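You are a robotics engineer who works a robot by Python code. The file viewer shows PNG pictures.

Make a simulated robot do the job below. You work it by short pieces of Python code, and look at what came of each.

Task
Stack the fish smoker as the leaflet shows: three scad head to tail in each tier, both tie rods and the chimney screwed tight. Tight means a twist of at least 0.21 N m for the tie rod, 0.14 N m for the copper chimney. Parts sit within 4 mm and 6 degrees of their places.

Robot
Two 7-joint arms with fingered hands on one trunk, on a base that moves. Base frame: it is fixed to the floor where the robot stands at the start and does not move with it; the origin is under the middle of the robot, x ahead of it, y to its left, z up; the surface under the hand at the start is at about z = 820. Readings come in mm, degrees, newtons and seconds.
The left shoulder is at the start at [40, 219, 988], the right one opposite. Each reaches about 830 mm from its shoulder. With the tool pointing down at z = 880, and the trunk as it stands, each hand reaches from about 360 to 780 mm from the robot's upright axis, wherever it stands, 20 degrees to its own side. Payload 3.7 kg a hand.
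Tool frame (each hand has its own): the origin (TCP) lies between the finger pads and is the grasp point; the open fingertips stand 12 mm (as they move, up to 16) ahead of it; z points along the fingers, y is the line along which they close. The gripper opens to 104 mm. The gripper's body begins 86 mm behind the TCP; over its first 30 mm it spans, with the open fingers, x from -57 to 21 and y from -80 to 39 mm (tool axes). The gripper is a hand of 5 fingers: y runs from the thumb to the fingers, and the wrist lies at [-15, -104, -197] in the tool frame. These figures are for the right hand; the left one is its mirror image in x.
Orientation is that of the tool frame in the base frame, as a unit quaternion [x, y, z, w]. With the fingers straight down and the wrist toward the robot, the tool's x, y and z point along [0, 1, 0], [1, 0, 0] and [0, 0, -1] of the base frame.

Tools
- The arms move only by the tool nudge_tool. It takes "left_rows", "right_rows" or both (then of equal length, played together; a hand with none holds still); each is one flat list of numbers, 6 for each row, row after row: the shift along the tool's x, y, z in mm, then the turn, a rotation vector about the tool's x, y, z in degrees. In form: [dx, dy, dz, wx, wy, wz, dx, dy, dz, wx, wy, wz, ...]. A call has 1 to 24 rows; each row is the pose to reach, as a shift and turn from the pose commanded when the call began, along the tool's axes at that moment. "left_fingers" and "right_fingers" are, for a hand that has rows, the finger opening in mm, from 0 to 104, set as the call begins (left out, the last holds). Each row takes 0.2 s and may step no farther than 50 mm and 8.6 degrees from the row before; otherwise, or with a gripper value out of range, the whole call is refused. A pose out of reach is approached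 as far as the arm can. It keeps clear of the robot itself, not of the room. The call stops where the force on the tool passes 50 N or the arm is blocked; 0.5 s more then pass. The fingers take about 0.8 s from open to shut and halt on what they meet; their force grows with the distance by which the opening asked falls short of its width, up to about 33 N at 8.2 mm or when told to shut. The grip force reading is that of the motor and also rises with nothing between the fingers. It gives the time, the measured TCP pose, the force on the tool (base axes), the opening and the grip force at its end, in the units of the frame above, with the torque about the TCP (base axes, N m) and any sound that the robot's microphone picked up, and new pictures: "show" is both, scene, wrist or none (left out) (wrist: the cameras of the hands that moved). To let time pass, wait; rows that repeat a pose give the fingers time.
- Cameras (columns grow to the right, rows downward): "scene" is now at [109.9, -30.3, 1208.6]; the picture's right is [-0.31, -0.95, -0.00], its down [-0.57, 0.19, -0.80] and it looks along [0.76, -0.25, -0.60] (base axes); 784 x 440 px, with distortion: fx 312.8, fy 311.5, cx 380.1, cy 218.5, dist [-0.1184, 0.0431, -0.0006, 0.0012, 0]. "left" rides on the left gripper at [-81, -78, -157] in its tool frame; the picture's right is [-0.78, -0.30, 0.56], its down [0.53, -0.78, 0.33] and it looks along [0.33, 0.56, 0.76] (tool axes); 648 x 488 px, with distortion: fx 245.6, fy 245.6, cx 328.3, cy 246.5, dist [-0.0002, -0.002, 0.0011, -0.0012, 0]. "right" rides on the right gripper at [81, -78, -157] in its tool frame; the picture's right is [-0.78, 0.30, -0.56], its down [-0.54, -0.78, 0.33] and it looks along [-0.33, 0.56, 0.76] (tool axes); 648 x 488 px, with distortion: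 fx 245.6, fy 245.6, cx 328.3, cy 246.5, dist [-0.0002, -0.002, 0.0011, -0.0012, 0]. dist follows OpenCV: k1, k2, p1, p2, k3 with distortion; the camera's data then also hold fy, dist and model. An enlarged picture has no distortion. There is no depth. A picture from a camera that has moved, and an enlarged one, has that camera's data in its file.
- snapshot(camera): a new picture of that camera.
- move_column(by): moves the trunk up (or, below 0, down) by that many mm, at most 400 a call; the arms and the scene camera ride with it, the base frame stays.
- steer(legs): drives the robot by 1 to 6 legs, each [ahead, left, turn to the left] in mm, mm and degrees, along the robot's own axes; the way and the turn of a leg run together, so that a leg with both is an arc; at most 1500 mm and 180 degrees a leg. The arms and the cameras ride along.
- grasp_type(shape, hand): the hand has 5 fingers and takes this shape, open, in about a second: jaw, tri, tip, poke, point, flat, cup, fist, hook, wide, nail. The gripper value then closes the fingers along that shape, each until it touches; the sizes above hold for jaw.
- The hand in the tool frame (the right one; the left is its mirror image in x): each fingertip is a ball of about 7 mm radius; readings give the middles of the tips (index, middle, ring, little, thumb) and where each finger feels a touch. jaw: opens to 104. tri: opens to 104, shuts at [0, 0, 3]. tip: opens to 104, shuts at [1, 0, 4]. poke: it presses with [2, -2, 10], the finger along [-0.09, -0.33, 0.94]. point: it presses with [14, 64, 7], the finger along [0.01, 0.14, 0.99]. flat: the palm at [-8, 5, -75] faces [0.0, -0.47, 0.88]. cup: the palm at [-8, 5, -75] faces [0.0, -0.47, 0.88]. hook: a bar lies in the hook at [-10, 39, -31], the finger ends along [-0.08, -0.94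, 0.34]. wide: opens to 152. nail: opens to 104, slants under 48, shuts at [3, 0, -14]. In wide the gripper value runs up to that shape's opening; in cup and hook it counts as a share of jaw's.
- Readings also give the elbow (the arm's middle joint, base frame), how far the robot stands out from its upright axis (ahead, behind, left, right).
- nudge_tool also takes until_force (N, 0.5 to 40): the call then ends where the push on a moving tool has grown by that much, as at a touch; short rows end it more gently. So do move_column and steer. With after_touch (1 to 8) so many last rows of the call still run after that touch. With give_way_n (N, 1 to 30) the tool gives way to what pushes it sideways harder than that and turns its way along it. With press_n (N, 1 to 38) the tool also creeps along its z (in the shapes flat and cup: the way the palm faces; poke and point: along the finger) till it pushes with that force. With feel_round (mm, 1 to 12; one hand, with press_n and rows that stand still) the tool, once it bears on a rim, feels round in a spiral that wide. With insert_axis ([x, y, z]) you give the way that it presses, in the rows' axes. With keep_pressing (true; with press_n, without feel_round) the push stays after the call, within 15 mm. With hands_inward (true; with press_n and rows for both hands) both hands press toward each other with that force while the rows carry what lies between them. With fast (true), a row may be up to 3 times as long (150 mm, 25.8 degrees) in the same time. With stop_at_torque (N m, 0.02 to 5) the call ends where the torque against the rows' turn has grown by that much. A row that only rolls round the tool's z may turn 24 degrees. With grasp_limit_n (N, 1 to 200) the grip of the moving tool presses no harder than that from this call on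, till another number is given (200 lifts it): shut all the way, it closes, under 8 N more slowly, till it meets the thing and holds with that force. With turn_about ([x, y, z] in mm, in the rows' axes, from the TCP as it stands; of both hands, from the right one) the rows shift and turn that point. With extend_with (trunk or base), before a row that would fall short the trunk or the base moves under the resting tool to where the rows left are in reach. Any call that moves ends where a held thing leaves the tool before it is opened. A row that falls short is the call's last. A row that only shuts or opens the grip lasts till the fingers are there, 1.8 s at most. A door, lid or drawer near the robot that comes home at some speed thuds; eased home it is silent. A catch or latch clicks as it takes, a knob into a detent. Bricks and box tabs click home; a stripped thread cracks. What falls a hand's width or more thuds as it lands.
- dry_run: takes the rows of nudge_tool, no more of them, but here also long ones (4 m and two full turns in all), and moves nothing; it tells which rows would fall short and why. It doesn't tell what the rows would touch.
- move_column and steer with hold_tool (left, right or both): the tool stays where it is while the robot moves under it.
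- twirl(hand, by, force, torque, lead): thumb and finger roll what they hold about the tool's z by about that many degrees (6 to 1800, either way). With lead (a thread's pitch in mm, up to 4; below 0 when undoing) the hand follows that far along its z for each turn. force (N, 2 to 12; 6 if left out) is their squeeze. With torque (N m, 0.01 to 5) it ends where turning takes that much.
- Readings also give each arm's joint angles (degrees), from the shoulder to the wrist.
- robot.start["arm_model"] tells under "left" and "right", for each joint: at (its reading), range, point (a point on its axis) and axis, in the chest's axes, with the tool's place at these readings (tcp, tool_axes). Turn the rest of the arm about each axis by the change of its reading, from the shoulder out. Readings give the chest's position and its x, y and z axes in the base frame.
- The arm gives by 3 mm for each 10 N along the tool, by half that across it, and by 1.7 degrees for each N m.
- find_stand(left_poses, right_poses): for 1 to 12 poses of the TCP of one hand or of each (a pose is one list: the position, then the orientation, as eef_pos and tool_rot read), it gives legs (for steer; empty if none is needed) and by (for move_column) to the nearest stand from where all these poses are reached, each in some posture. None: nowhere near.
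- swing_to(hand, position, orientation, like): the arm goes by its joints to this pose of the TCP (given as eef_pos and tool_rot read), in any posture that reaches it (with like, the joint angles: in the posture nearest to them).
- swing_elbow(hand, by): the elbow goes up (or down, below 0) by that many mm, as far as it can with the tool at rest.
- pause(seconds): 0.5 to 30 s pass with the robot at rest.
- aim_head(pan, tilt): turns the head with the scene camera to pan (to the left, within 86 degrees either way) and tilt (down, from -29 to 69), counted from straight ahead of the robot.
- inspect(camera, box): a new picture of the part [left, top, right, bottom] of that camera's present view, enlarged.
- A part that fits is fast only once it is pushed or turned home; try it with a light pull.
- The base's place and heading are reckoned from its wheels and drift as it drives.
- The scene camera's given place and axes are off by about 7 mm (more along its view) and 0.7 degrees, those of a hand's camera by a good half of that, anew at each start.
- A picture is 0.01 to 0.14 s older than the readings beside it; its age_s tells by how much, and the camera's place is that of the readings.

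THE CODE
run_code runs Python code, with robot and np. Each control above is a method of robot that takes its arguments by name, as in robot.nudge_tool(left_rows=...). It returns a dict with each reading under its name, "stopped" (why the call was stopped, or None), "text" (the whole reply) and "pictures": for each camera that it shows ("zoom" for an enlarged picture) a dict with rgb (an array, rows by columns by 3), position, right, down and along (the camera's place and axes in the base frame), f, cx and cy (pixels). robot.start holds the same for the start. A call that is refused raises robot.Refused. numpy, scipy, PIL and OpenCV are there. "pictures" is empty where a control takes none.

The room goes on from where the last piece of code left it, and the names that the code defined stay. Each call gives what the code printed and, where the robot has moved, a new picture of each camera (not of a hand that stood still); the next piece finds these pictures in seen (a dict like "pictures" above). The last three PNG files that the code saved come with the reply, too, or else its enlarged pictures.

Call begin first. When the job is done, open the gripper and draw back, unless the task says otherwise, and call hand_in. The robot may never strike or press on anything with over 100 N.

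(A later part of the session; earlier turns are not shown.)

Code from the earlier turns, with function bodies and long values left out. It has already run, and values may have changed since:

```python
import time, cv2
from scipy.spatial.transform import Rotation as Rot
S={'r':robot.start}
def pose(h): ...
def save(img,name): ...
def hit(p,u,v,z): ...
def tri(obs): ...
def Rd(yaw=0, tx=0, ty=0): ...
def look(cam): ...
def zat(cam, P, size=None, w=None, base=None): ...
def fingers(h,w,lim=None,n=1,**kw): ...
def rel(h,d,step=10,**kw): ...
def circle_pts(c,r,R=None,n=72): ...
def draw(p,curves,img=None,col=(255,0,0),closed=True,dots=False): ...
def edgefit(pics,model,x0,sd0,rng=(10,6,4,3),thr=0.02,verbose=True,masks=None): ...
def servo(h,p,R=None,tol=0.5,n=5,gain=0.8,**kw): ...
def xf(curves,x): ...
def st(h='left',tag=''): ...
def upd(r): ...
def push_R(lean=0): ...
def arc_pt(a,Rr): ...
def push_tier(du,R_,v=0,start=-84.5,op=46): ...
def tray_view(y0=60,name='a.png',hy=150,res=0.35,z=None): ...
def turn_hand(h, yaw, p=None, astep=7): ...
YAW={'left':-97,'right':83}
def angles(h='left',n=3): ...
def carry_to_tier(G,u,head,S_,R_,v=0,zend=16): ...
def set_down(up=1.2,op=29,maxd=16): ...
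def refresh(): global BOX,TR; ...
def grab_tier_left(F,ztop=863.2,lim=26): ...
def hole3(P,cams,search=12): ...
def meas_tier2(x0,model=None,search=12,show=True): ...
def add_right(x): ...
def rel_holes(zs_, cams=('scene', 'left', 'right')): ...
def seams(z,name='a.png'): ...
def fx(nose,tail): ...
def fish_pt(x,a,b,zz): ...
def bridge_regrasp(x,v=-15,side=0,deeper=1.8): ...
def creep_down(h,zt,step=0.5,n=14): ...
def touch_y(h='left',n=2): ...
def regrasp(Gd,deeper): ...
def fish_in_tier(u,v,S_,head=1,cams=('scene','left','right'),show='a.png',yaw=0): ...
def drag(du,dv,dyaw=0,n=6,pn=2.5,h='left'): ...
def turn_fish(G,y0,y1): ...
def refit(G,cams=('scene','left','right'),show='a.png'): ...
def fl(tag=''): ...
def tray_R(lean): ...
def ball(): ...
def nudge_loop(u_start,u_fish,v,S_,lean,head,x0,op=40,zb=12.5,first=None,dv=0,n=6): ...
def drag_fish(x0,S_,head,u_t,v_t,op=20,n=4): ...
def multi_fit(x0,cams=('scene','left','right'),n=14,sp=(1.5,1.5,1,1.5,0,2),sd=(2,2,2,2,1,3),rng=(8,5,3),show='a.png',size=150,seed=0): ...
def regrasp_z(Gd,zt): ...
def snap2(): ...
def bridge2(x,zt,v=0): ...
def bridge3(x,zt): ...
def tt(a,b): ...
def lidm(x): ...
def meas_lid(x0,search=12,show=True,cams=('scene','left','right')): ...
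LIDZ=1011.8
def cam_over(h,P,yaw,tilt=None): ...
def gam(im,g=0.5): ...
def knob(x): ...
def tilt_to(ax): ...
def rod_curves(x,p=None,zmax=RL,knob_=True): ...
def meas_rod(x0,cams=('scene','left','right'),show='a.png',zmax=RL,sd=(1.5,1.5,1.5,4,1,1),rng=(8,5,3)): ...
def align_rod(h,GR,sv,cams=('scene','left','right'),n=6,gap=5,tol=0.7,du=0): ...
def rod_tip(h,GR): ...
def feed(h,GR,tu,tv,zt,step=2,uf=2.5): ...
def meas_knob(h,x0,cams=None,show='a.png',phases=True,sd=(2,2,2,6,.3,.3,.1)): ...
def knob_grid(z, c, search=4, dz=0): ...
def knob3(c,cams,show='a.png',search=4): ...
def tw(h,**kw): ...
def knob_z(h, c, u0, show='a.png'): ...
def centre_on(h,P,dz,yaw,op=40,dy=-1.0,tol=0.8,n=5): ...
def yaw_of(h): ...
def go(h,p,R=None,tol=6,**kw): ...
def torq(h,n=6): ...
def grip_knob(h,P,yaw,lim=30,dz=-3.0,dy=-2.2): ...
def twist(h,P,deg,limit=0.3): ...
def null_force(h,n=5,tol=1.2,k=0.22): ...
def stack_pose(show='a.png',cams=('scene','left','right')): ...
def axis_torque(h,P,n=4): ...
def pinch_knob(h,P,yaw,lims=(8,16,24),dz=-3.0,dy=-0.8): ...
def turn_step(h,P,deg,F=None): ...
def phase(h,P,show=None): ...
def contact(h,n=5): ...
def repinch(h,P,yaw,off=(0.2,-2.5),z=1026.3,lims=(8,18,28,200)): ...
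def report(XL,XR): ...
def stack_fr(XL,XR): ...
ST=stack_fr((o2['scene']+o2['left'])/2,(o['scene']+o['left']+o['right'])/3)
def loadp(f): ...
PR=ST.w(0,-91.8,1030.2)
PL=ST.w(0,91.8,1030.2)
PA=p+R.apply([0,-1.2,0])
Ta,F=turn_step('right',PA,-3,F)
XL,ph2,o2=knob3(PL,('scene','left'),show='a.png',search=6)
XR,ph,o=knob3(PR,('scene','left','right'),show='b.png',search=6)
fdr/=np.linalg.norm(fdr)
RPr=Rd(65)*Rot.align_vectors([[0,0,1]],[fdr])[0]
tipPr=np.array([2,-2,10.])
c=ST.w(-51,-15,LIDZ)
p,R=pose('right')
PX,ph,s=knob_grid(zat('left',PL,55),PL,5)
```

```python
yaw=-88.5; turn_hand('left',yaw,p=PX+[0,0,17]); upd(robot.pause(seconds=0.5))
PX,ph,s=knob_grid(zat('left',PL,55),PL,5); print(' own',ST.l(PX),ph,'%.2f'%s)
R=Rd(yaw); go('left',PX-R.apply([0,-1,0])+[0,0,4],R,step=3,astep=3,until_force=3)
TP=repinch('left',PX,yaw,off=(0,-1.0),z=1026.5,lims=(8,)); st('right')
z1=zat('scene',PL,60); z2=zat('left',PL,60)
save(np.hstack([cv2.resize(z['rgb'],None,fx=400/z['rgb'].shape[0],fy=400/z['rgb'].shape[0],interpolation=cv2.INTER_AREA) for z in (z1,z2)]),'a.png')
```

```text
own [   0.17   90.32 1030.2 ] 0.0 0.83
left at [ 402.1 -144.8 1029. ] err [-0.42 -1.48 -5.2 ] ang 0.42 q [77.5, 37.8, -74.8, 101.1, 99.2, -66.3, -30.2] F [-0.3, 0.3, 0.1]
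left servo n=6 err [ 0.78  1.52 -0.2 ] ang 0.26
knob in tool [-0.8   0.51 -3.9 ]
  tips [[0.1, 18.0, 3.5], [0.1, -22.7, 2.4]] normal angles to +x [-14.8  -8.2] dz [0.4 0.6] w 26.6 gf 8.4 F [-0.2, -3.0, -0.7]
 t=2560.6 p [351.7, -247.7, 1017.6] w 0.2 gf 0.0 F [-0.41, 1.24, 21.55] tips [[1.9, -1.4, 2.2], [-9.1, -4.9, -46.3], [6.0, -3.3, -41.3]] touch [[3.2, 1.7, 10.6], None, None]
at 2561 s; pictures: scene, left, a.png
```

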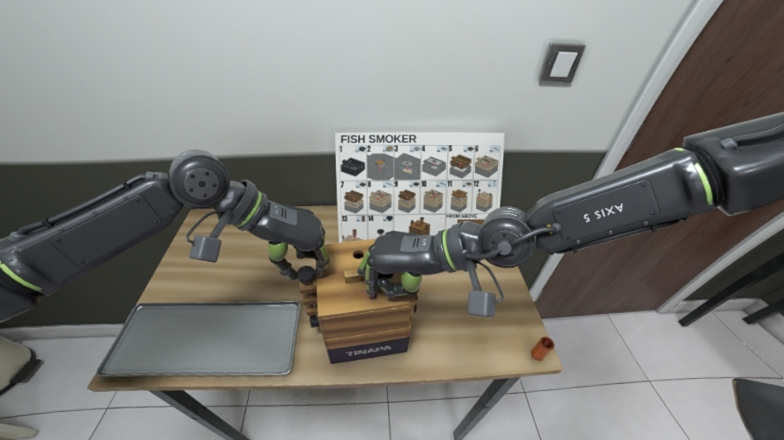

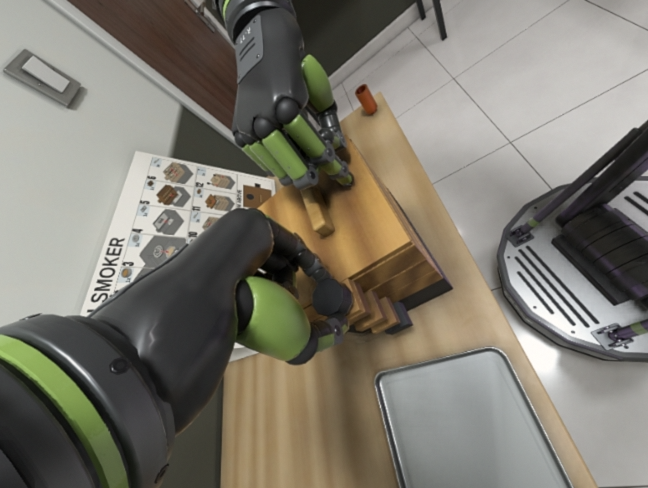

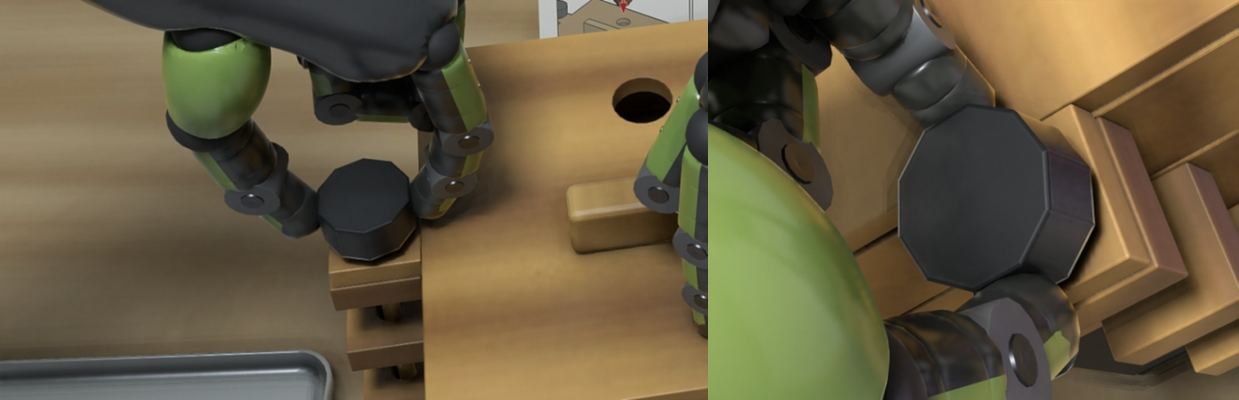

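```python
def normals(h,n=4):
    A=[]
    for k in range(n):
        r=upd(robot.nudge_tool(**{h+'_rows':[0.]*6})); t=r.get(h+'_touch'); tp=r[h+'_fingertips']
        A.append([np.array(t[i])-np.array(tp[i]) if t and t[i] else [np.nan]*3 for i in (0,4)])
    A=np.nanmean(A,0); return np.degrees(np.arctan2(A[:,0],abs(A[:,1])))
def centre_pinch(h,wopen,k=0.15,tol=5,n=4,lim=8):
    for i in range(n):
        a=normals(h); T,F,s=torq(h,2); p,R=pose(h); Ft=R.inv().apply(F); print('normals',np.round(a,1),'F tool',np.round(Ft,1),p)
        if abs(a.mean())<tol: return True
        fingers(h,wopen); servo(h,p+R.apply([k*a.mean(),np.clip(0.4*Ft[1],-1.5,1.5),0]),R,tol=0.5,n=5,until_force=3)
        upd(robot.nudge_tool(**{h+'_rows':[0.]*6*4,h+'_fingers':0},grasp_limit_n=lim))
    return False
print(centre_pinch('left',40))
```

```text
normals [-17.2  -6.3] F tool [-1.2  2.5  0.1] [ 404.3 -142.  1025.3]
left w 39.5 gf 0.1 F [0.7, -0.5, 0.3] p [402.7, -143.7, 1025.8] tips [[0.0, 27.0, 4.2], [9.2, -3.9, -47.4], [25.0, -7.5, -55.9], [35.5, -7.8, -62.1], [0.1, -28.1, 3.7]] [] None
left servo n=4 err [-1.86  0.23  0.1 ] ang 0.26
normals [13.6  7.8] F tool [-0.7 -1.7 -0.1] [ 400.8 -142.6 1025.2]
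left w 40.6 gf 0.1 F [0.3, 0.3, 0.3] p [400.7, -143.2, 1026.1] tips [[-0.4, 27.2, 3.5], [7.5, -3.8, -47.8], [25.1, -5.9, -57.8], [37.3, -7.9, -64.2], [0.1, -28.6, 2.9]] [] None
left servo n=4 err [ 0.02  0.07 -0.3 ] ang 0.16
normals [-18.5  -1.6] F tool [-0.1 -1.3 -0.3] [ 402.2 -140.3 1024.2]
left w 40.2 gf 0.1 F [-0.6, -0.1, -0.2] p [403.3, -142.0, 1025.0] tips [[0.6, 27.1, 4.3], [8.5, -3.6, -47.6], [25.1, -7.0, -55.1], [36.3, -7.3, -63.1], [-0.5, -27.6, 3.1]] [] None
left servo n=4 err [ 0.83 -1.26 -1.31] ang 0.11
normals [13.5 17.9] F tool [-0.7  0.4  0.1] [ 401.4 -141.1 1022.7]
left w 40.2 gf 0.1 F [0.4, -1.5, -0.7] p [401.5, -141.0, 1022.9] tips [[-0.1, 26.6, 4.1], [8.4, -3.8, -48.2], [25.6, -7.3, -55.8], [36.6, -6.7, -64.2], [-0.4, -27.8, 3.0]] [] None
left servo n=4 err [ 1.94  0.72 -0.99] ang 0.00
False
at 2598 s; pictures: scene, left
```

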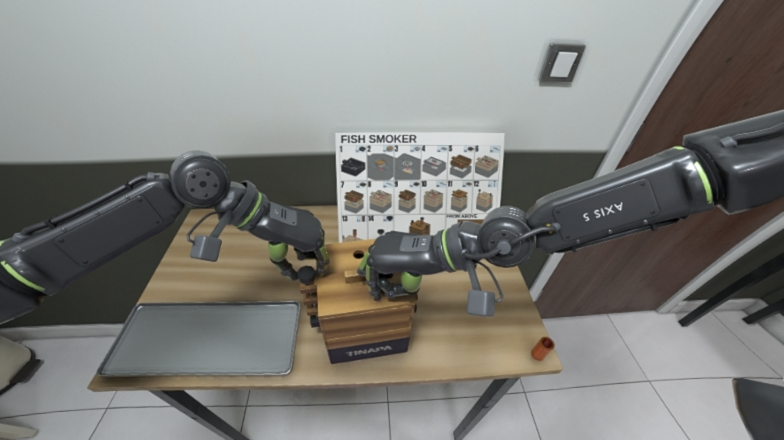

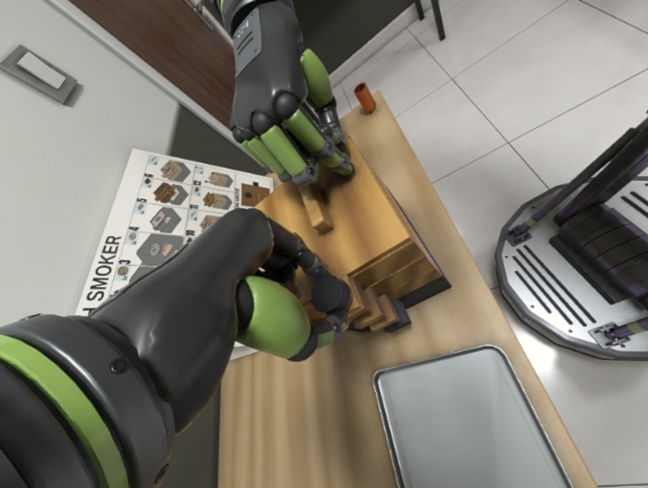

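```python
fingers('left',40); R=Rd(-88.5)
servo('left',[402.1,-141.7,1026.3],R,tol=0.6,n=8,until_force=3)
upd(robot.nudge_tool(left_rows=[0.]*6*4,left_fingers=0,grasp_limit_n=8)); contact('left',3); print(pose('left')[0])
for w in (19,15.5,12):
    upd(robot.nudge_tool(left_rows=[0.]*6*4,left_fingers=w,grasp_limit_n=200)); print(w); TP=contact('left',3)
null_force('left',n=3,tol=1.8); st('right')
```

```text
left w 39.9 gf 0.0 F [0.4, 0.5, -0.6] p [405.1, -140.6, 1022.3] tips [[0.3, 28.5, 3.7], [8.1, -3.7, -47.8], [24.9, -6.5, -58.0], [36.6, -6.9, -63.9], [0.0, -28.2, 3.0]] [] None
left servo n=7 err [-0.2 -0.5 -0.8] ang 0.38
  tips [[0.3, 19.4, 3.7], [-0.2, -20.8, 3.1]] normal angles to +x [0.4 4.6] dz [-0.1 -0.1] w 23.8 gf 7.9 F [0.4, -2.3, 0.5]
[ 402.4 -141.4 1025. ]
19
  tips [[-0.3, 19.0, 4.8], [0.2, -19.9, 2.7]] normal angles to +x [ 0. -0.] dz [-0.5  0.3] w 23.0 gf 16.7 F [1.0, -2.0, 0.7]
15.5
  tips [[-2.1, 17.1, 4.5], [-0.6, -20.2, 3.1]] normal angles to +x [20.2 11.9] dz [-0.3 -0.3] w 19.8 gf 16.6 F [-6.8, -1.1, 0.1]
12
  tips [[-0.7, 16.8, 3.9], [-2.0, -19.2, 2.9]] normal angles to +x [ 9.4 15.3] dz [0.  0.1] w 17.6 gf 24.2 F [-6.4, -1.4, -0.2]
  F [-6.8 -0.8 -0.1] T [-0.04  0.04 -0.17] [ 398.3 -141.8 1026. ]
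  F [-5.2 -2.6  0.1] T [-0.07  0.04 -0.08] [ 397.5 -141.8 1023.9]
  F [-2.6 -1.1 -0.1] T [-0.06  0.03 -0.06] [ 397.3 -142.  1023.9]
 t=2623.1 p [351.9, -246.4, 1016.3] w 0.2 gf 0.0 F [-0.5, 3.3, 22.4] tips [[4.4, -8.7, -1.3], [-9.1, -4.9, -46.3], [6.0, -3.3, -41.3]] touch [[2.6, -7.4, 6.9], None, None]
at 2623 s; pictures: scene, left
```

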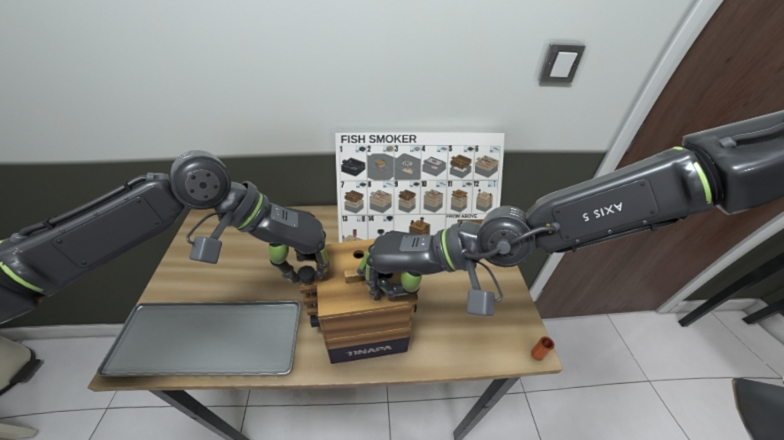

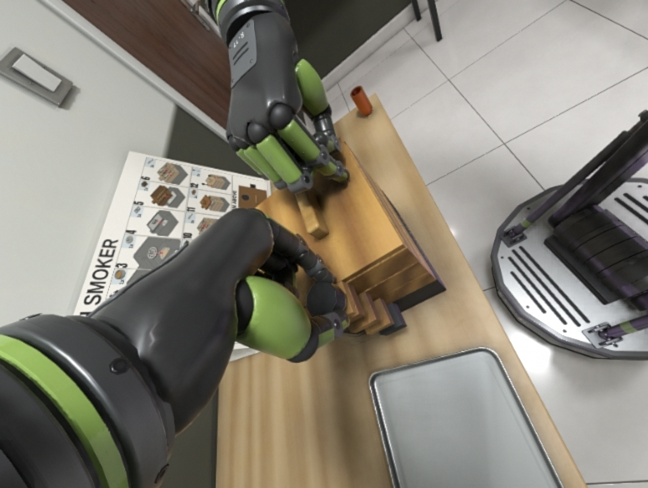

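```python
fingers('left',40); st('left')
rel('left',[3,0,22],step=4,until_force=4)
rel('right',[0,0,25],step=5); st('right')
upd(robot.grasp_type(shape='poke',hand='right')); st('right')
upd(robot.pause(seconds=0.5))
XL,ph2,o2=knob3(PL,('scene','left'),show='a.png',search=6)
XR,ph,o=knob3(PR,('scene','right'),show='b.png',search=6); report(o2['scene'],o['scene'])
```

```text
left w 41.2 gf 0.1 F [-0.2, -0.1, 0.4] p [400.3, -140.8, 1026.5] tips [[-0.1, 27.3, 3.8], [9.5, -3.8, -48.2], [24.7, -7.2, -56.2], [36.6, -8.2, -62.9], [0.5, -28.1, 3.0]] [] None
 t=2624.4 p [400.3, -140.8, 1026.5] w 41.2 gf 0.1 F [-1.16, -0.54, -0.76] tips [[-0.1, 27.3, 3.8], [9.5, -3.8, -48.2], [0.5, -28.1, 3.0]] touch None 
left at [ 401.8 -143.1 1047.1] err [-1.5 -2.3 -1.4] ang 0.00 q [80.3, 37.3, -74.6, 100.8, 101.1, -68.1, -28.5] F [0.7, 0.2, -0.5]
right at [ 350.2 -250.2 1027.3] err [ -3.   -2.6 -15.4] ang 0.73 q [122.0, 46.5, -141.2, 126.6, -59.1, -0.3, 158.1] F [0.0, -0.4, -0.1]
 t=2629.2 p [350.2, -250.2, 1027.3] w 0.2 gf 0.0 F [0.0, -0.4, -0.1] tips [[2.5, 0.0, 3.4], [-9.1, -4.9, -46.3], [6.0, -3.3, -41.3]] touch None 
 t=2630.1 p [351.6, -250.7, 1025.5] w 0.2 gf 0.1 F [0.0, 0.9, 0.5] tips [[2.5, 0.0, 3.4], [-9.1, -4.9, -46.3], [6.0, -3.3, -41.3]] touch None 
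   scene [ -14.49   78.55 1030.2 ] ph 1.5 s 0.93
   left [ -13.22   75.53 1030.2 ] ph 0.0 s 0.86
knob [ -16.36   77.37 1034.13] [1. 1.]
   scene [   2.39  -98.3  1030.2 ] ph 13.5 s 0.28
   right [   8.57 -103.14 1030.2 ] ph 24.0 s 0.97
knob [   7.55 -101.02 1027.85] [3.2 3.2]
centre [  -6.05   -9.88 1030.2 ] shift [-4.8  -9.43] rot 5.45 dist 177.7
at 2631 s; pictures: scene, right, left, a.png, b.png
```

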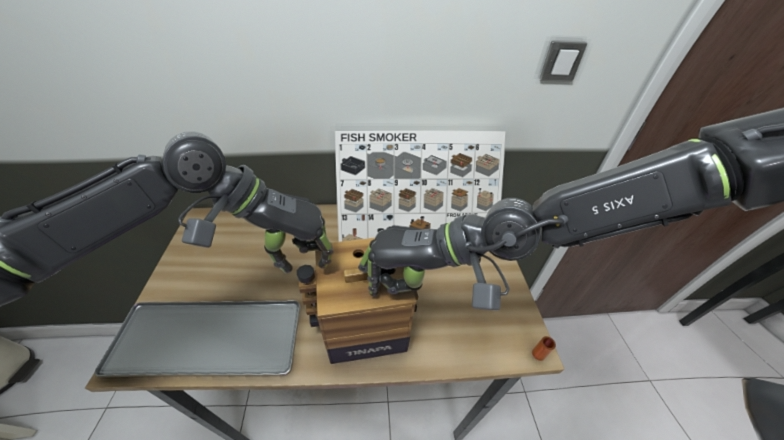

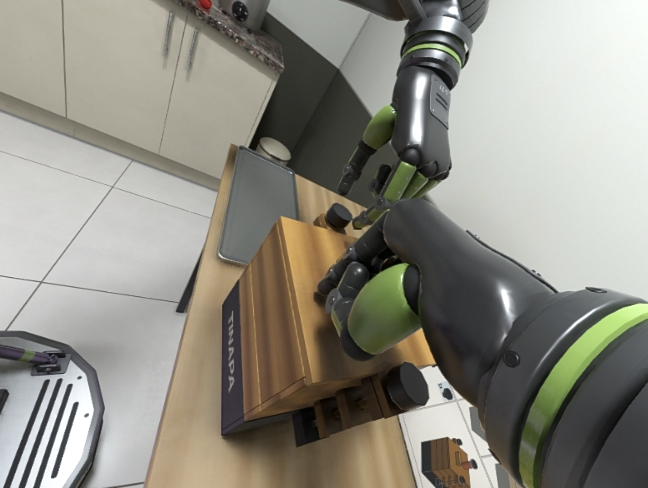

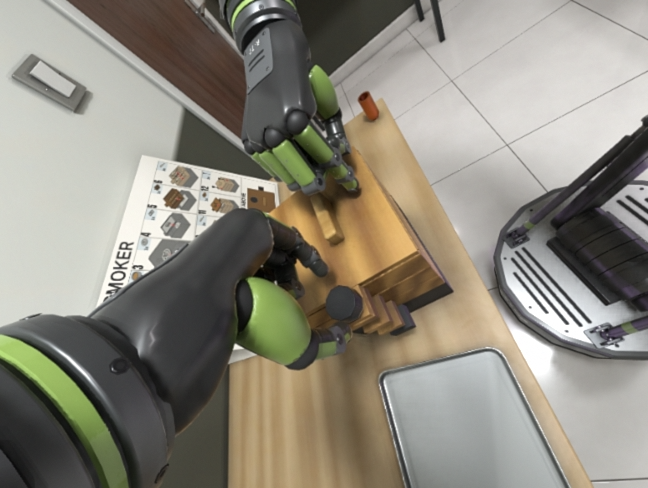

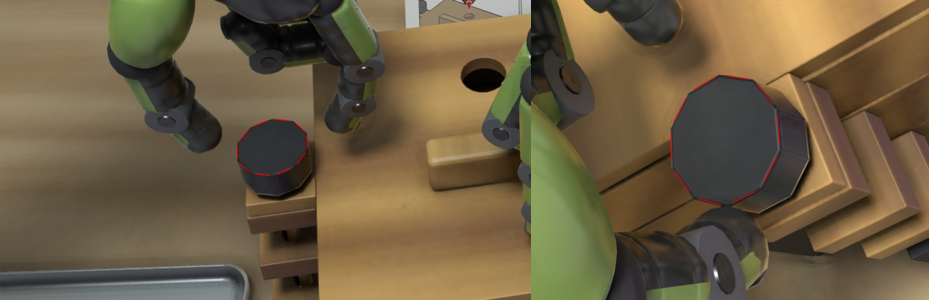

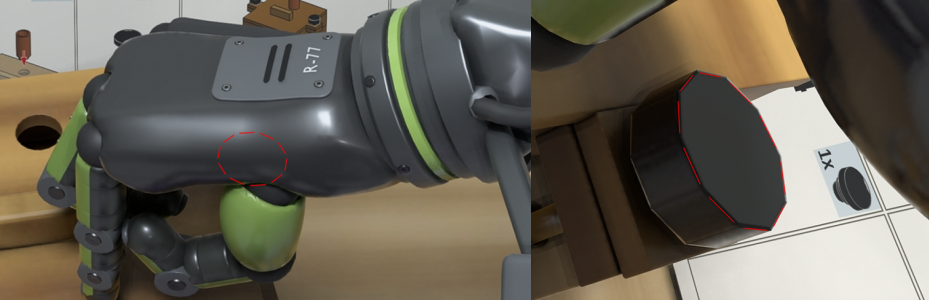

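```python
rel('right',[0,0,25],step=8)
RPr=Rd(100)*Rot.align_vectors([[0,0,1]],[fdr])[0]
c=ST.w(-50,-30,LIDZ)
go('right',c-RPr.apply(tipPr)+[0,0,45],RPr,until_force=4,astep=4); print(S['r']['right_joint angles'])
print([np.round(ST.l(c+RPr.apply(np.array(t)-tipPr)),0) for t in S['r']['right_fingertips']])
```

```text
right at [ 350.4 -250.8 1053.3] err [-1.3 -0.1  2.8] ang 0.11 q [125.2, 48.3, -139.0, 127.2, -56.8, 4.0, 158.6] F [0.4, 1.3, 0.4]
[96.6, 49.7, -101.8, 103.5, -33.5, 53.0, 113.0]
[array([ -50.,  -30., 1019.]), array([ -31.,  -48., 1063.]), array([ -14.,  -49., 1069.]), array([  -1.,  -51., 1073.]), array([ -46.,  -48., 1060.])]
at 2635 s; pictures: scene, right
```

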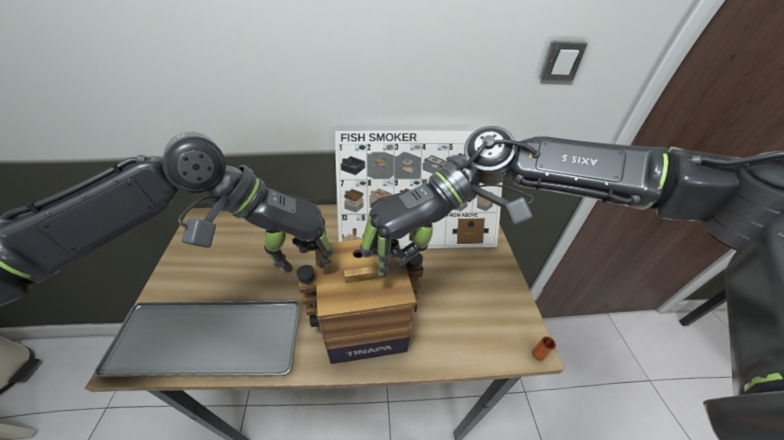

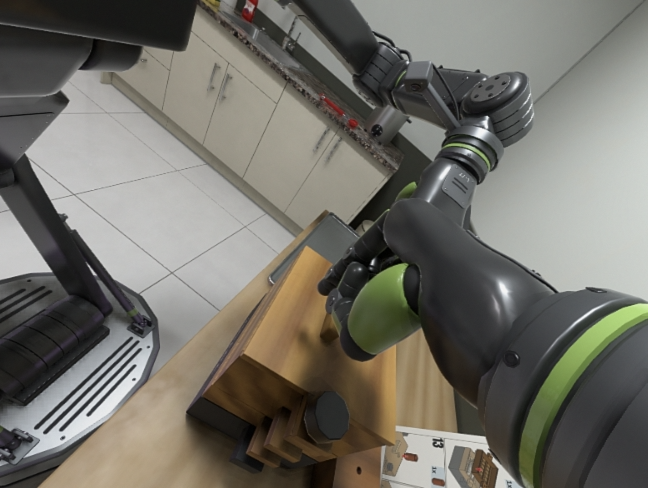

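```python
go('right',c-RPr.apply(tipPr)+[0,0,12],RPr,step=4,until_force=2); r=rel('right',[0,0,-18],step=2,until_force=2); st('right')
r=upd(robot.nudge_tool(right_rows=[0.]*6*10,press_n=18,keep_pressing=True)); st('right')
yaw=-122; YAW['left']=-88.5; fingers('left',42); turn_hand('left',yaw,p=PL+[0,0,17]); R=Rd(yaw)
go('left',PL+[0,0,3],R,step=3,until_force=3); upd(robot.pause(seconds=0.5))
for k in range(3):
    PX,ph,s=knob_grid(zat('left',PL,55),PL,5); p,R_=pose('left'); kt=R_.inv().apply(PX-p); print(' own',ST.l(PX),ph,'%.2f'%s,'in tool',kt)
    if k and abs(kt[0])<0.5 and abs(kt[1]+1)<1 and abs(kt[2]+3.7)<1.2: break
    c_=PX-R.apply([0,-1,0]); c_[2]=1026.5; servo('left',c_,R,tol=0.6,n=5,until_force=3); upd(robot.pause(seconds=0.5))
st('left'); st('right')
```

```text
STOP stopped in row 11 (right hand): the force on the tool changed by as much as was asked; the commanded pose now lies on the row's line, as far along as the tool got
 t=2640.6 p [358.0, -262.4, 1016.8] w 0.2 gf 0.1 F [-0.8, 0.2, 1.2] tips [[2.3, 0.5, 3.0], [-9.1, -4.9, -46.3], [6.0, -3.3, -41.3]] touch [[2.7, 1.0, 9.9], None, None] stopped in row 11 (right hand): the force on the tool changed by as much as was asked; the commanded pose now lies on the row's line, as far along as the tool got
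 t=2643.1 p [356.6, -261.6, 1016.8] w 0.2 gf 0.2 F [-2.17, -1.88, 16.22] tips [[1.9, 1.5, 2.2], [-9.1, -4.9, -46.3], [6.0, -3.3, -41.3]] touch [[2.2, 3.8, 10.9], None, None] 
left w 42.1 gf 0.1 F [0.4, 1.2, 0.5] p [401.5, -142.6, 1047.9] tips [[0.4, 28.1, 4.5], [9.5, -3.8, -48.2], [25.3, -6.5, -55.3], [36.0, -9.0, -61.9], [-0.4, -28.9, 3.1]] [] None
 own [  -1.33   89.88 1030.2 ] 0.0 0.70 in tool [ 0.46 -0.41  3.3 ]
left servo n=4 err [-0.37  1.42  1.3 ] ang 0.33
 own [   0.48   91.97 1030.2 ] 1.5 0.78 in tool [ 0.6  -4.17 -1.8 ]
left servo n=4 err [ 0.73  1.42 -0.3 ] ang 0.44
 own [   0.02   91.52 1030.2 ] 34.5 0.73 in tool [-0.    0.25 -5.4 ]
left servo n=4 err [-0.22 -0.93  0.6 ] ang 0.20
 t=2662.5 p [401.4, -142.8, 1026.9] w 42.1 gf 0.0 F [-0.43, -0.26, 0.12] tips [[0.4, 28.1, 4.5], [8.5, -4.3, -47.5], [-0.4, -28.9, 3.1]] touch None 
 t=2662.5 p [356.9, -259.0, 1017.4] w 0.2 gf 0.1 F [-1.21, 2.47, 18.6] tips [[2.4, -5.8, 1.2], [-9.1, -4.9, -46.3], [5.8, -3.3, -41.2]] touch [[3.8, -3.0, 8.7], None, None]
at 2663 s; pictures: scene, right, left, 4481_zoom.png, 4489_zoom.png, 4497_zoom.png
```

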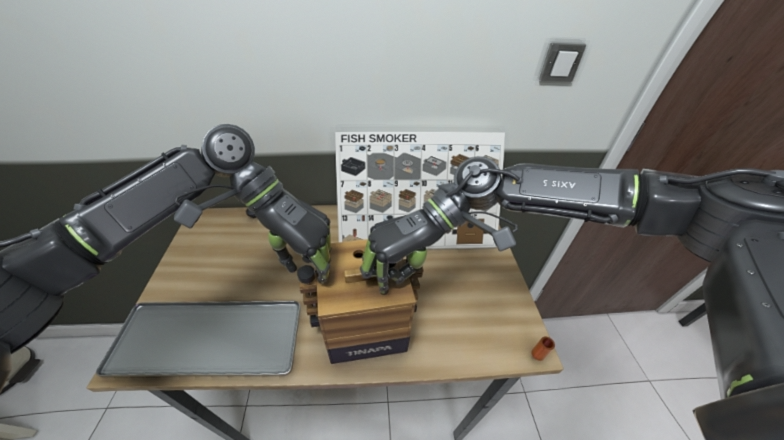

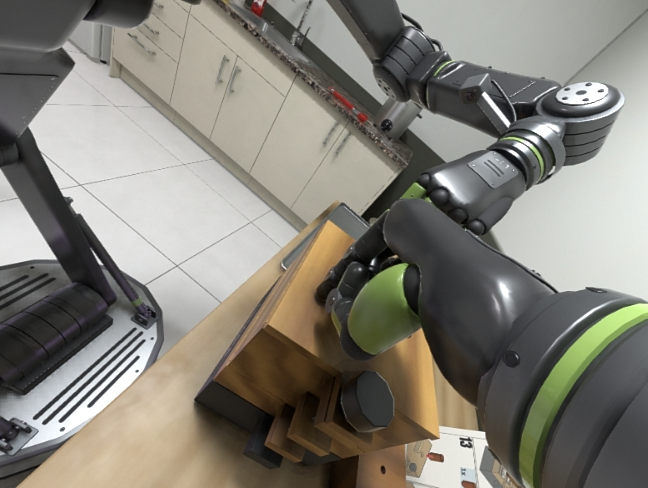

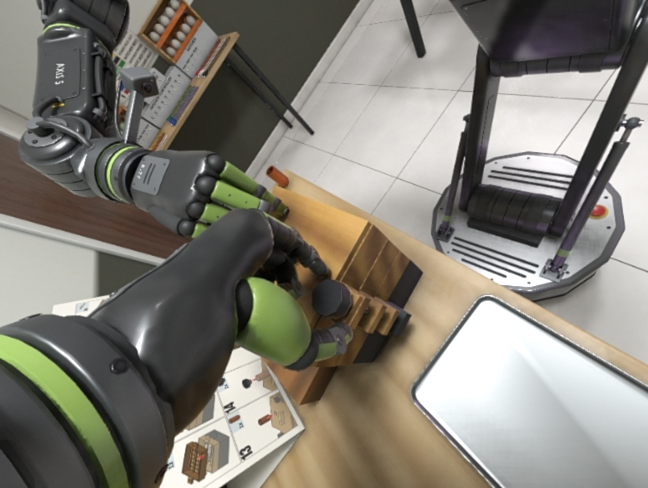

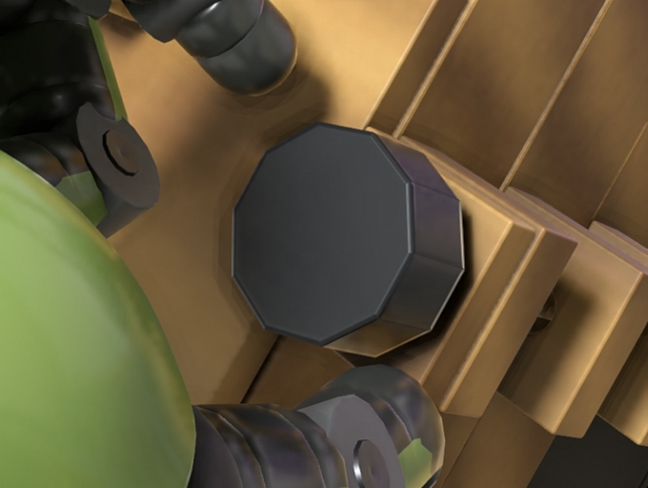

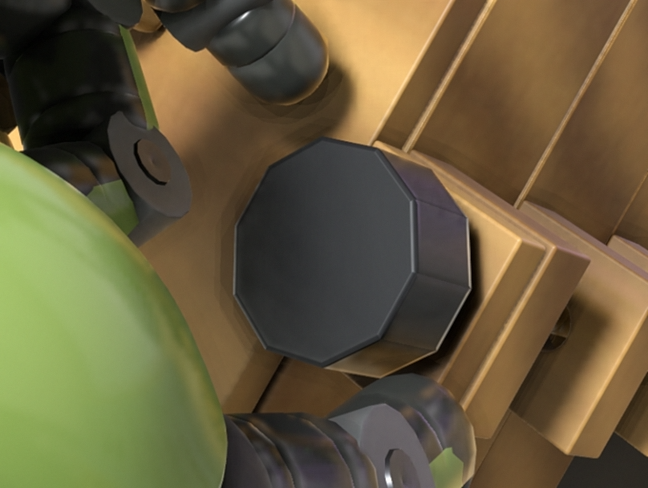

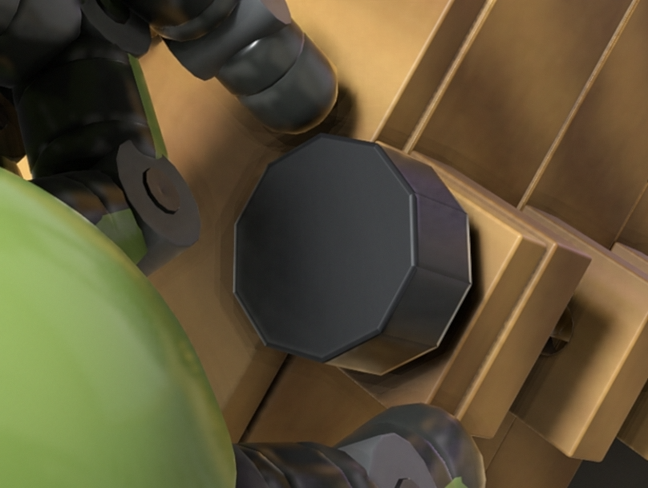

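```python
def guard(h,lim=5):
    T,F,s=torq(h,2); p,R=pose(h); Ft=R.inv().apply(F); r=S['r']; print('  F tool',np.round(Ft,1),'Tz %.2f'%T[2],p,'gf',r[h+'_finger_force'],[r[h+'_fingertips'][i][:2] for i in (0,4)])
    return abs(Ft[0])<lim,F
ok=True
upd(robot.nudge_tool(left_rows=[0.]*6*4,left_fingers=0,grasp_limit_n=8)); ok,F=guard('left',2.5)
for w in (19,14):
    if not ok: break
    upd(robot.nudge_tool(left_rows=[0.]*6*3,left_fingers=w,grasp_limit_n=200)); ok,F=guard('left',3.5)
if ok:
    p,R=pose('left'); PA=p+R.apply([0,-1.0,0]); PA[2]=1030.2
    for k in range(8):
        Ta,F=turn_step('left',PA,3,None); Ft=pose('left')[1].inv().apply(F)
        if Ta>0.285 or abs(Ft[0])>5: break
    ph=phase('left',PL); 
if not ok or abs(Ft[0])>5: fingers('left',42)
st('right')
```

```text
F tool [1.  2.2 0.6] Tz 0.03 [ 401.5 -143.  1026.8] gf 8.2 [[0.3, 17.6], [-0.1, -20.3]]
  F tool [ 1.1  0.9 -0.2] Tz -0.00 [ 401.5 -143.1 1027. ] gf 11.7 [[-1.0, 17.6], [0.1, -21.3]]
  F tool [ 0.2  0.9 -0.6] Tz -0.03 [ 401.3 -142.7 1026.9] gf 20.4 [[-0.2, 18.5], [0.0, -20.1]]
yaw -124.8 T 0.059 (raw 0.058) F [ 0.8 -2.3 -0.4] gf 19.8 tips [[-0.2, 18.5], [-0.7, -19.6]] 
yaw -127.7 T 0.138 (raw 0.135) F [ 1.8 -0.6 -0. ] gf 21.8 tips [[-0.4, 16.5], [-1.1, -19.6]] 
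yaw -130.6 T 0.270 (raw 0.268) F [ 1.2 -2.   0. ] gf 21.3 tips [[-0.3, 18.2], [-2.4, -19.5]] 
yaw -133.6 T 0.349 (raw 0.348) F [ 0.8 -1.8 -0.5] gf 20.5 tips [[-0.3, 18.2], [-0.9, -19.8]] 
   knob [ -15.9    78.99 1030.2 ] phase 34.5 0.74
 t=2677.7 p [357.8, -259.7, 1016.5] w 0.2 gf 0.1 F [-2.22, 4.87, 18.97] tips [[2.9, -5.3, 0.7], [-9.1, -4.9, -46.3], [5.8, -3.3, -41.2]] touch [[4.0, -3.8, 7.8], None, None]
at 2678 s; pictures: scene, left, 4535_zoom.png
```

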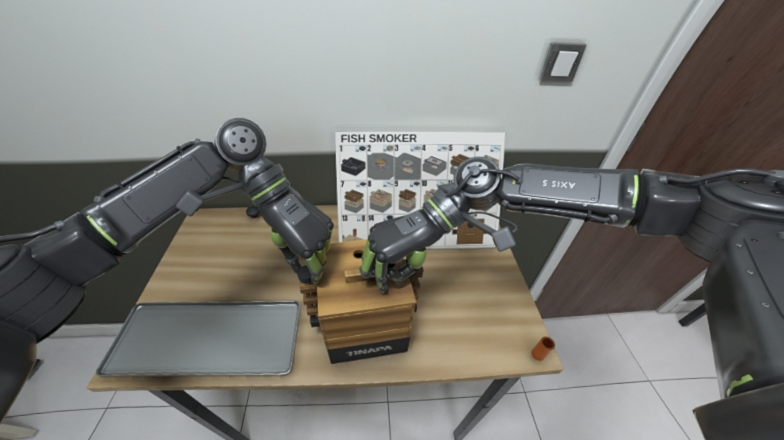

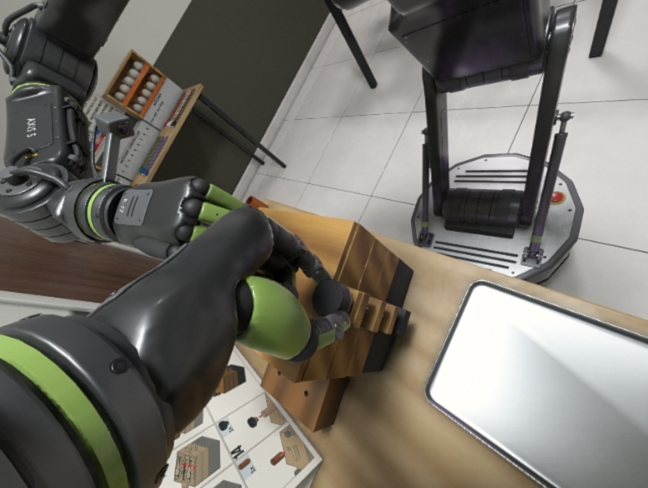

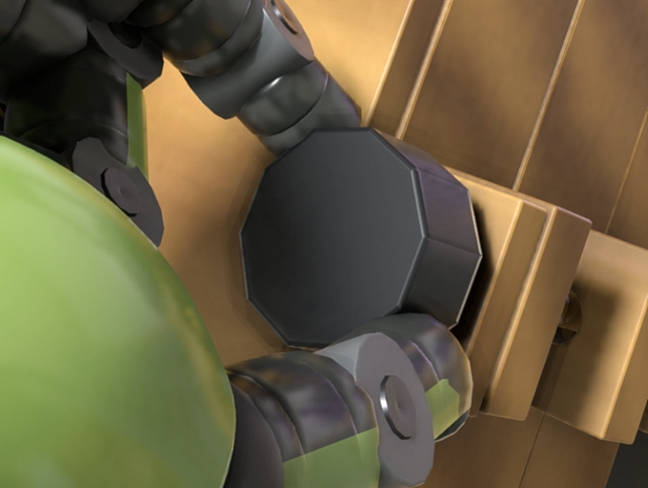

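```python
Ta,F=turn_step('left',PA,-5,None)
fingers('left',44); st('left')
rel('left',[0,0,45],step=6,until_force=4)
rel('right',[0,0,60],step=6); st('right')
YAW['left']=-128; turn_hand('left',-90,p=ST.w(-20,190,1120))
go('right',ST.w(-30,-190,1120),Rd(90))
upd(robot.grasp_type(shape='tip',hand='right')); fingers('right',50,lim=200); upd(robot.pause(seconds=0.5))
XL,ph2,o2=knob3(PL,('scene','left'),show='a.png',search=6)
XR,ph,o=knob3(PR,('scene','left','right'),show='b.png',search=6); report(o2['scene'],o['scene'])
```

```text
yaw -128.6 T 0.263 (raw 0.265) F [-2.4 -1.1  0.2] gf 20.9 tips [[-0.3, 18.2], [1.2, -18.9]] 
left w 44.8 gf 0.1 F [-0.4, 0.3, 0.5] p [402.9, -141.0, 1027.9] tips [[-0.4, 29.1, 4.0], [9.3, -3.7, -47.9], [25.4, -6.6, -58.4], [36.8, -8.1, -61.8], [-0.4, -30.2, 2.4]] [] None
 t=2681.2 p [402.9, -141.0, 1027.9] w 44.8 gf 0.1 F [-0.91, -0.51, -0.27] tips [[-0.4, 29.1, 4.0], [9.3, -3.7, -47.9], [-0.4, -30.2, 2.4]] touch None 
left at [ 400.9 -143.6 1072.3] err [-2.  -2.6 -0.6] ang 0.00 q [82.5, 25.2, -70.8, 81.5, 116.1, -92.9, -70.0] F [-0.5, -0.4, 0.3]
right at [ 356.2 -262.2 1066.7] err [-1.6 -2.7 -9.8] ang 0.50 q [96.8, 49.3, -101.3, 103.4, -34.5, 53.7, 114.0] F [0.3, 0.5, -0.3]
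 t=2687.3 p [356.2, -262.2, 1066.7] w 0.2 gf 0.1 F [0.3, 0.5, -0.3] tips [[1.6, -0.4, 3.0], [-9.1, -4.9, -46.3], [5.8, -3.3, -41.2]] touch None 
right w 50.3 gf 0.1 F [-0.2, -0.3, 0.0] p [373.0, -423.2, 1121.5] tips [[0.1, 32.3, 4.2], [-9.1, -4.9, -46.3], [-24.7, -6.7, -54.7], [-35.9, -8.1, -62.1], [0.4, -32.6, 3.0]] [] None
   scene [ -14.49   78.55 1030.2 ] ph 1.5 s 0.98
   left [ -14.9   78.2 1030.2] ph 0.0 s 0.93
knob [ -15.01   78.44 1030.69] [0.1 0.1]
   scene [   8.03 -103.66 1030.2 ] ph 21.0 s 0.96
   left [   7.42 -103.59 1030.2 ] ph 22.5 s 0.82
   right [   8.59 -102.08 1030.2 ] ph 24.0 s 0.80
knob [   7.63 -103.19 1030.9 ] [0.4 0.6 0.7]
centre [  -3.23  -12.56 1030.2 ] shift [ -1.98 -12.11] rot 7.04 dist 183.6
at 2695 s; pictures: scene, right, left, a.png, b.png
```

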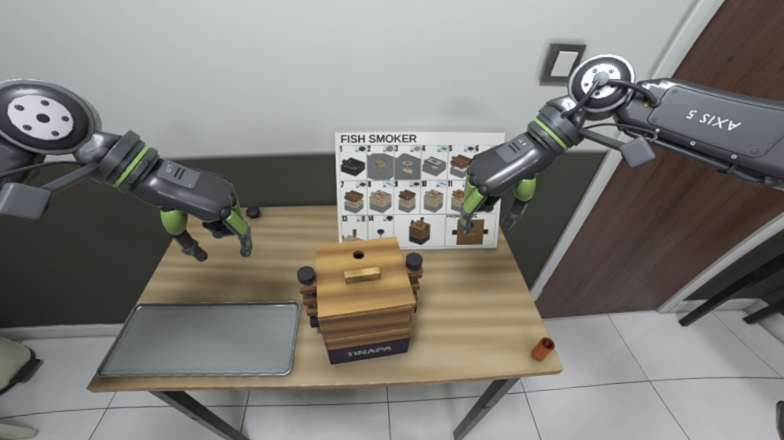

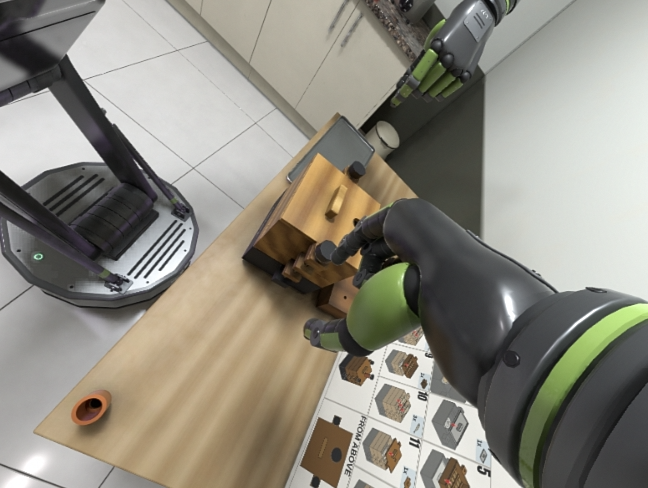

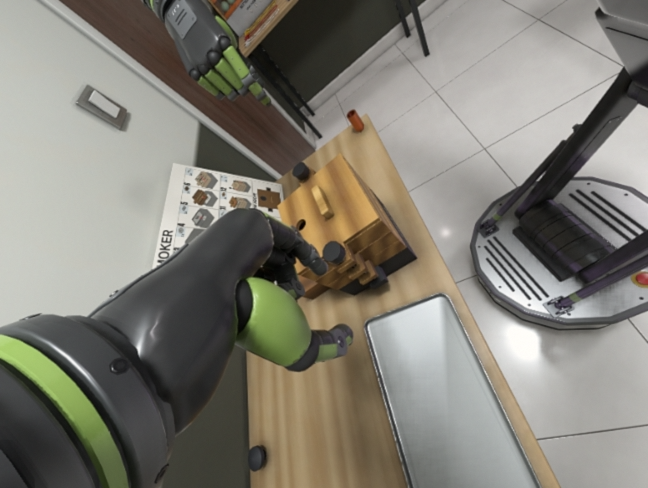

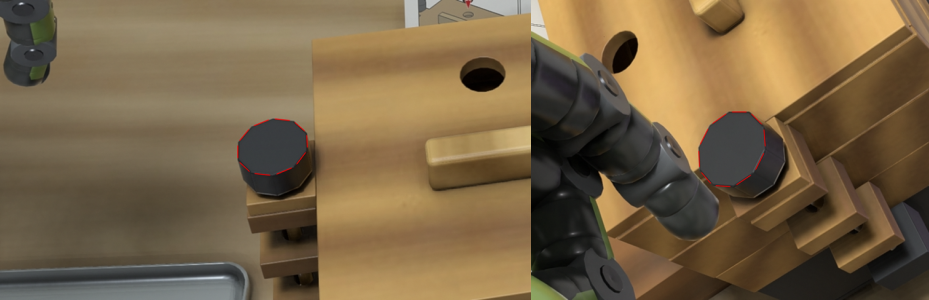

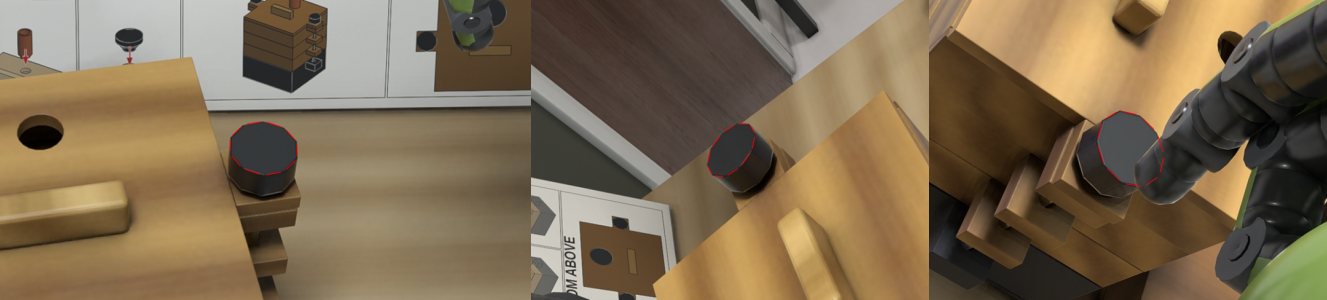

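```python
s=look('scene'); print(hit(s,539,357,820),hit(s,547,341,870))
r=upd(robot.aim_head(pan=-30,tilt=48))
go('right',[360,-480,1000],Rd(90)); upd(robot.pause(seconds=0.5))
C0=np.array([275,-590,845.])
z1=zat('scene',C0,110); z2=zat('right',C0,110); z3=zat('left',C0,110)
save(np.hstack([z1['rgb'],z2['rgb'][:z1['rgb'].shape[0]]]),'a.png'); print(z1['rgb'].shape,z2['rgb'].shape)
```

```text
[ 268.3  -574.64  820.  ] [ 278.96 -577.46  870.  ]
right at [ 361.2 -480.6  996.3] err [ 1.2 -0.6 -3.7] ang 0.28 q [98.9, 72.7, -108.3, 102.3, -53.8, 64.6, 107.8] F [0.2, 0.3, -0.9]
(443, 784, 3) (488, 648, 3)
at 2699 s; pictures: scene, right, a.png
```

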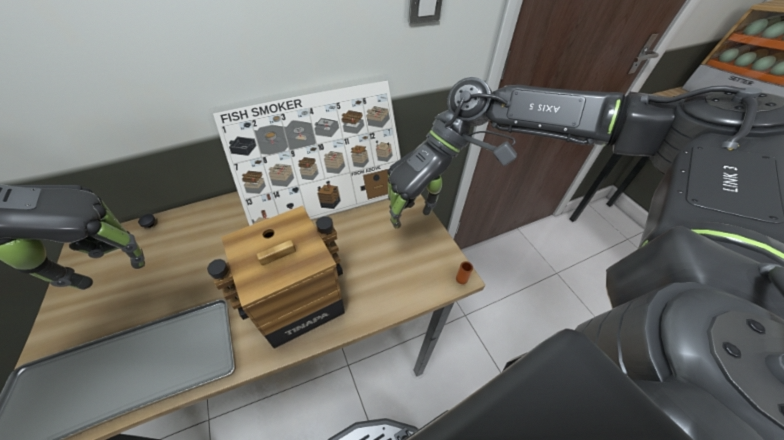

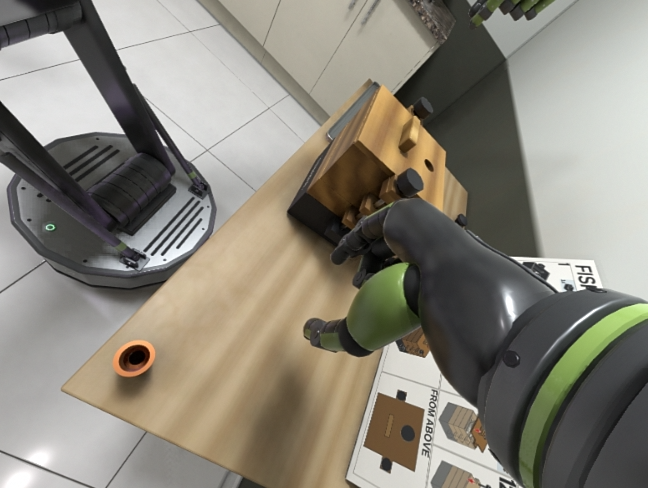

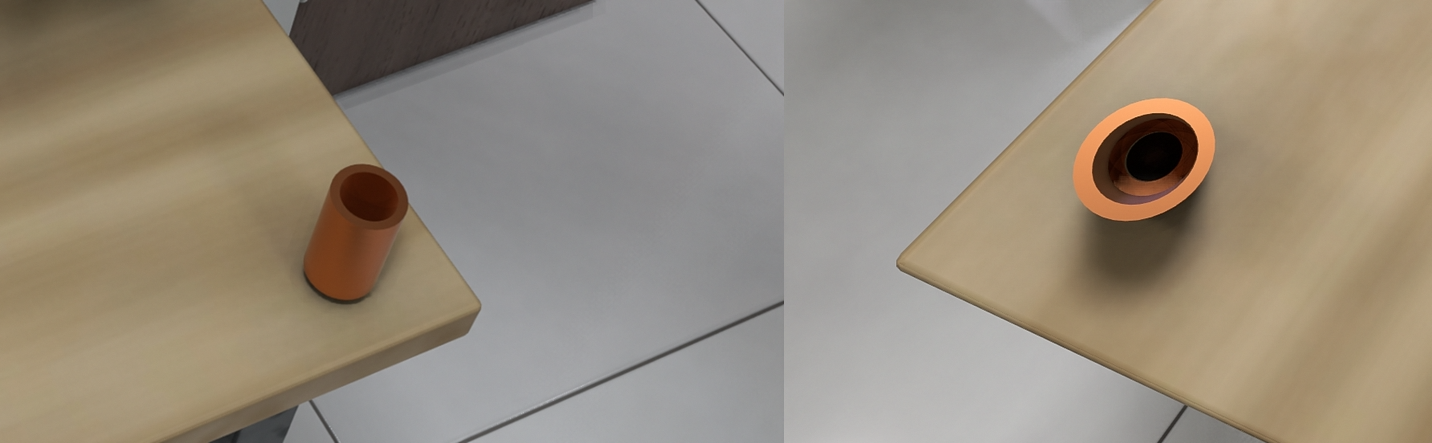

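```python
X,e=tri([(z1,367.5,196.5),(z2,1144-784,159)]); print(X,e)
def chm(x): return xf([circle_pts((0,0,0),x[6],n=40),circle_pts((0,0,0),x[7],n=32)],x)
z1=zat('scene',X,60); z2=zat('right',X,60)
x=edgefit([z1,z2],chm,np.r_[X,0,0,0,15,11],(2,2,2,.01,.01,.01,1,1),rng=(14,8,4)); print(x)
save(np.hstack([draw(z1,chm(x)),draw(z2,chm(x))[:z1['rgb'].shape[0]]]),'a.png'); CH=x
```

```text
[ 270.73 -569.41  880.27] [0.1, 0.1]
fit [ 270.93 -569.02  881.02   -0.      0.      0.     13.93   10.39] inl 120/144
[ 270.93 -569.02  881.02   -0.      0.      0.     13.93   10.39]
at 2699 s; pictures: a.png
```

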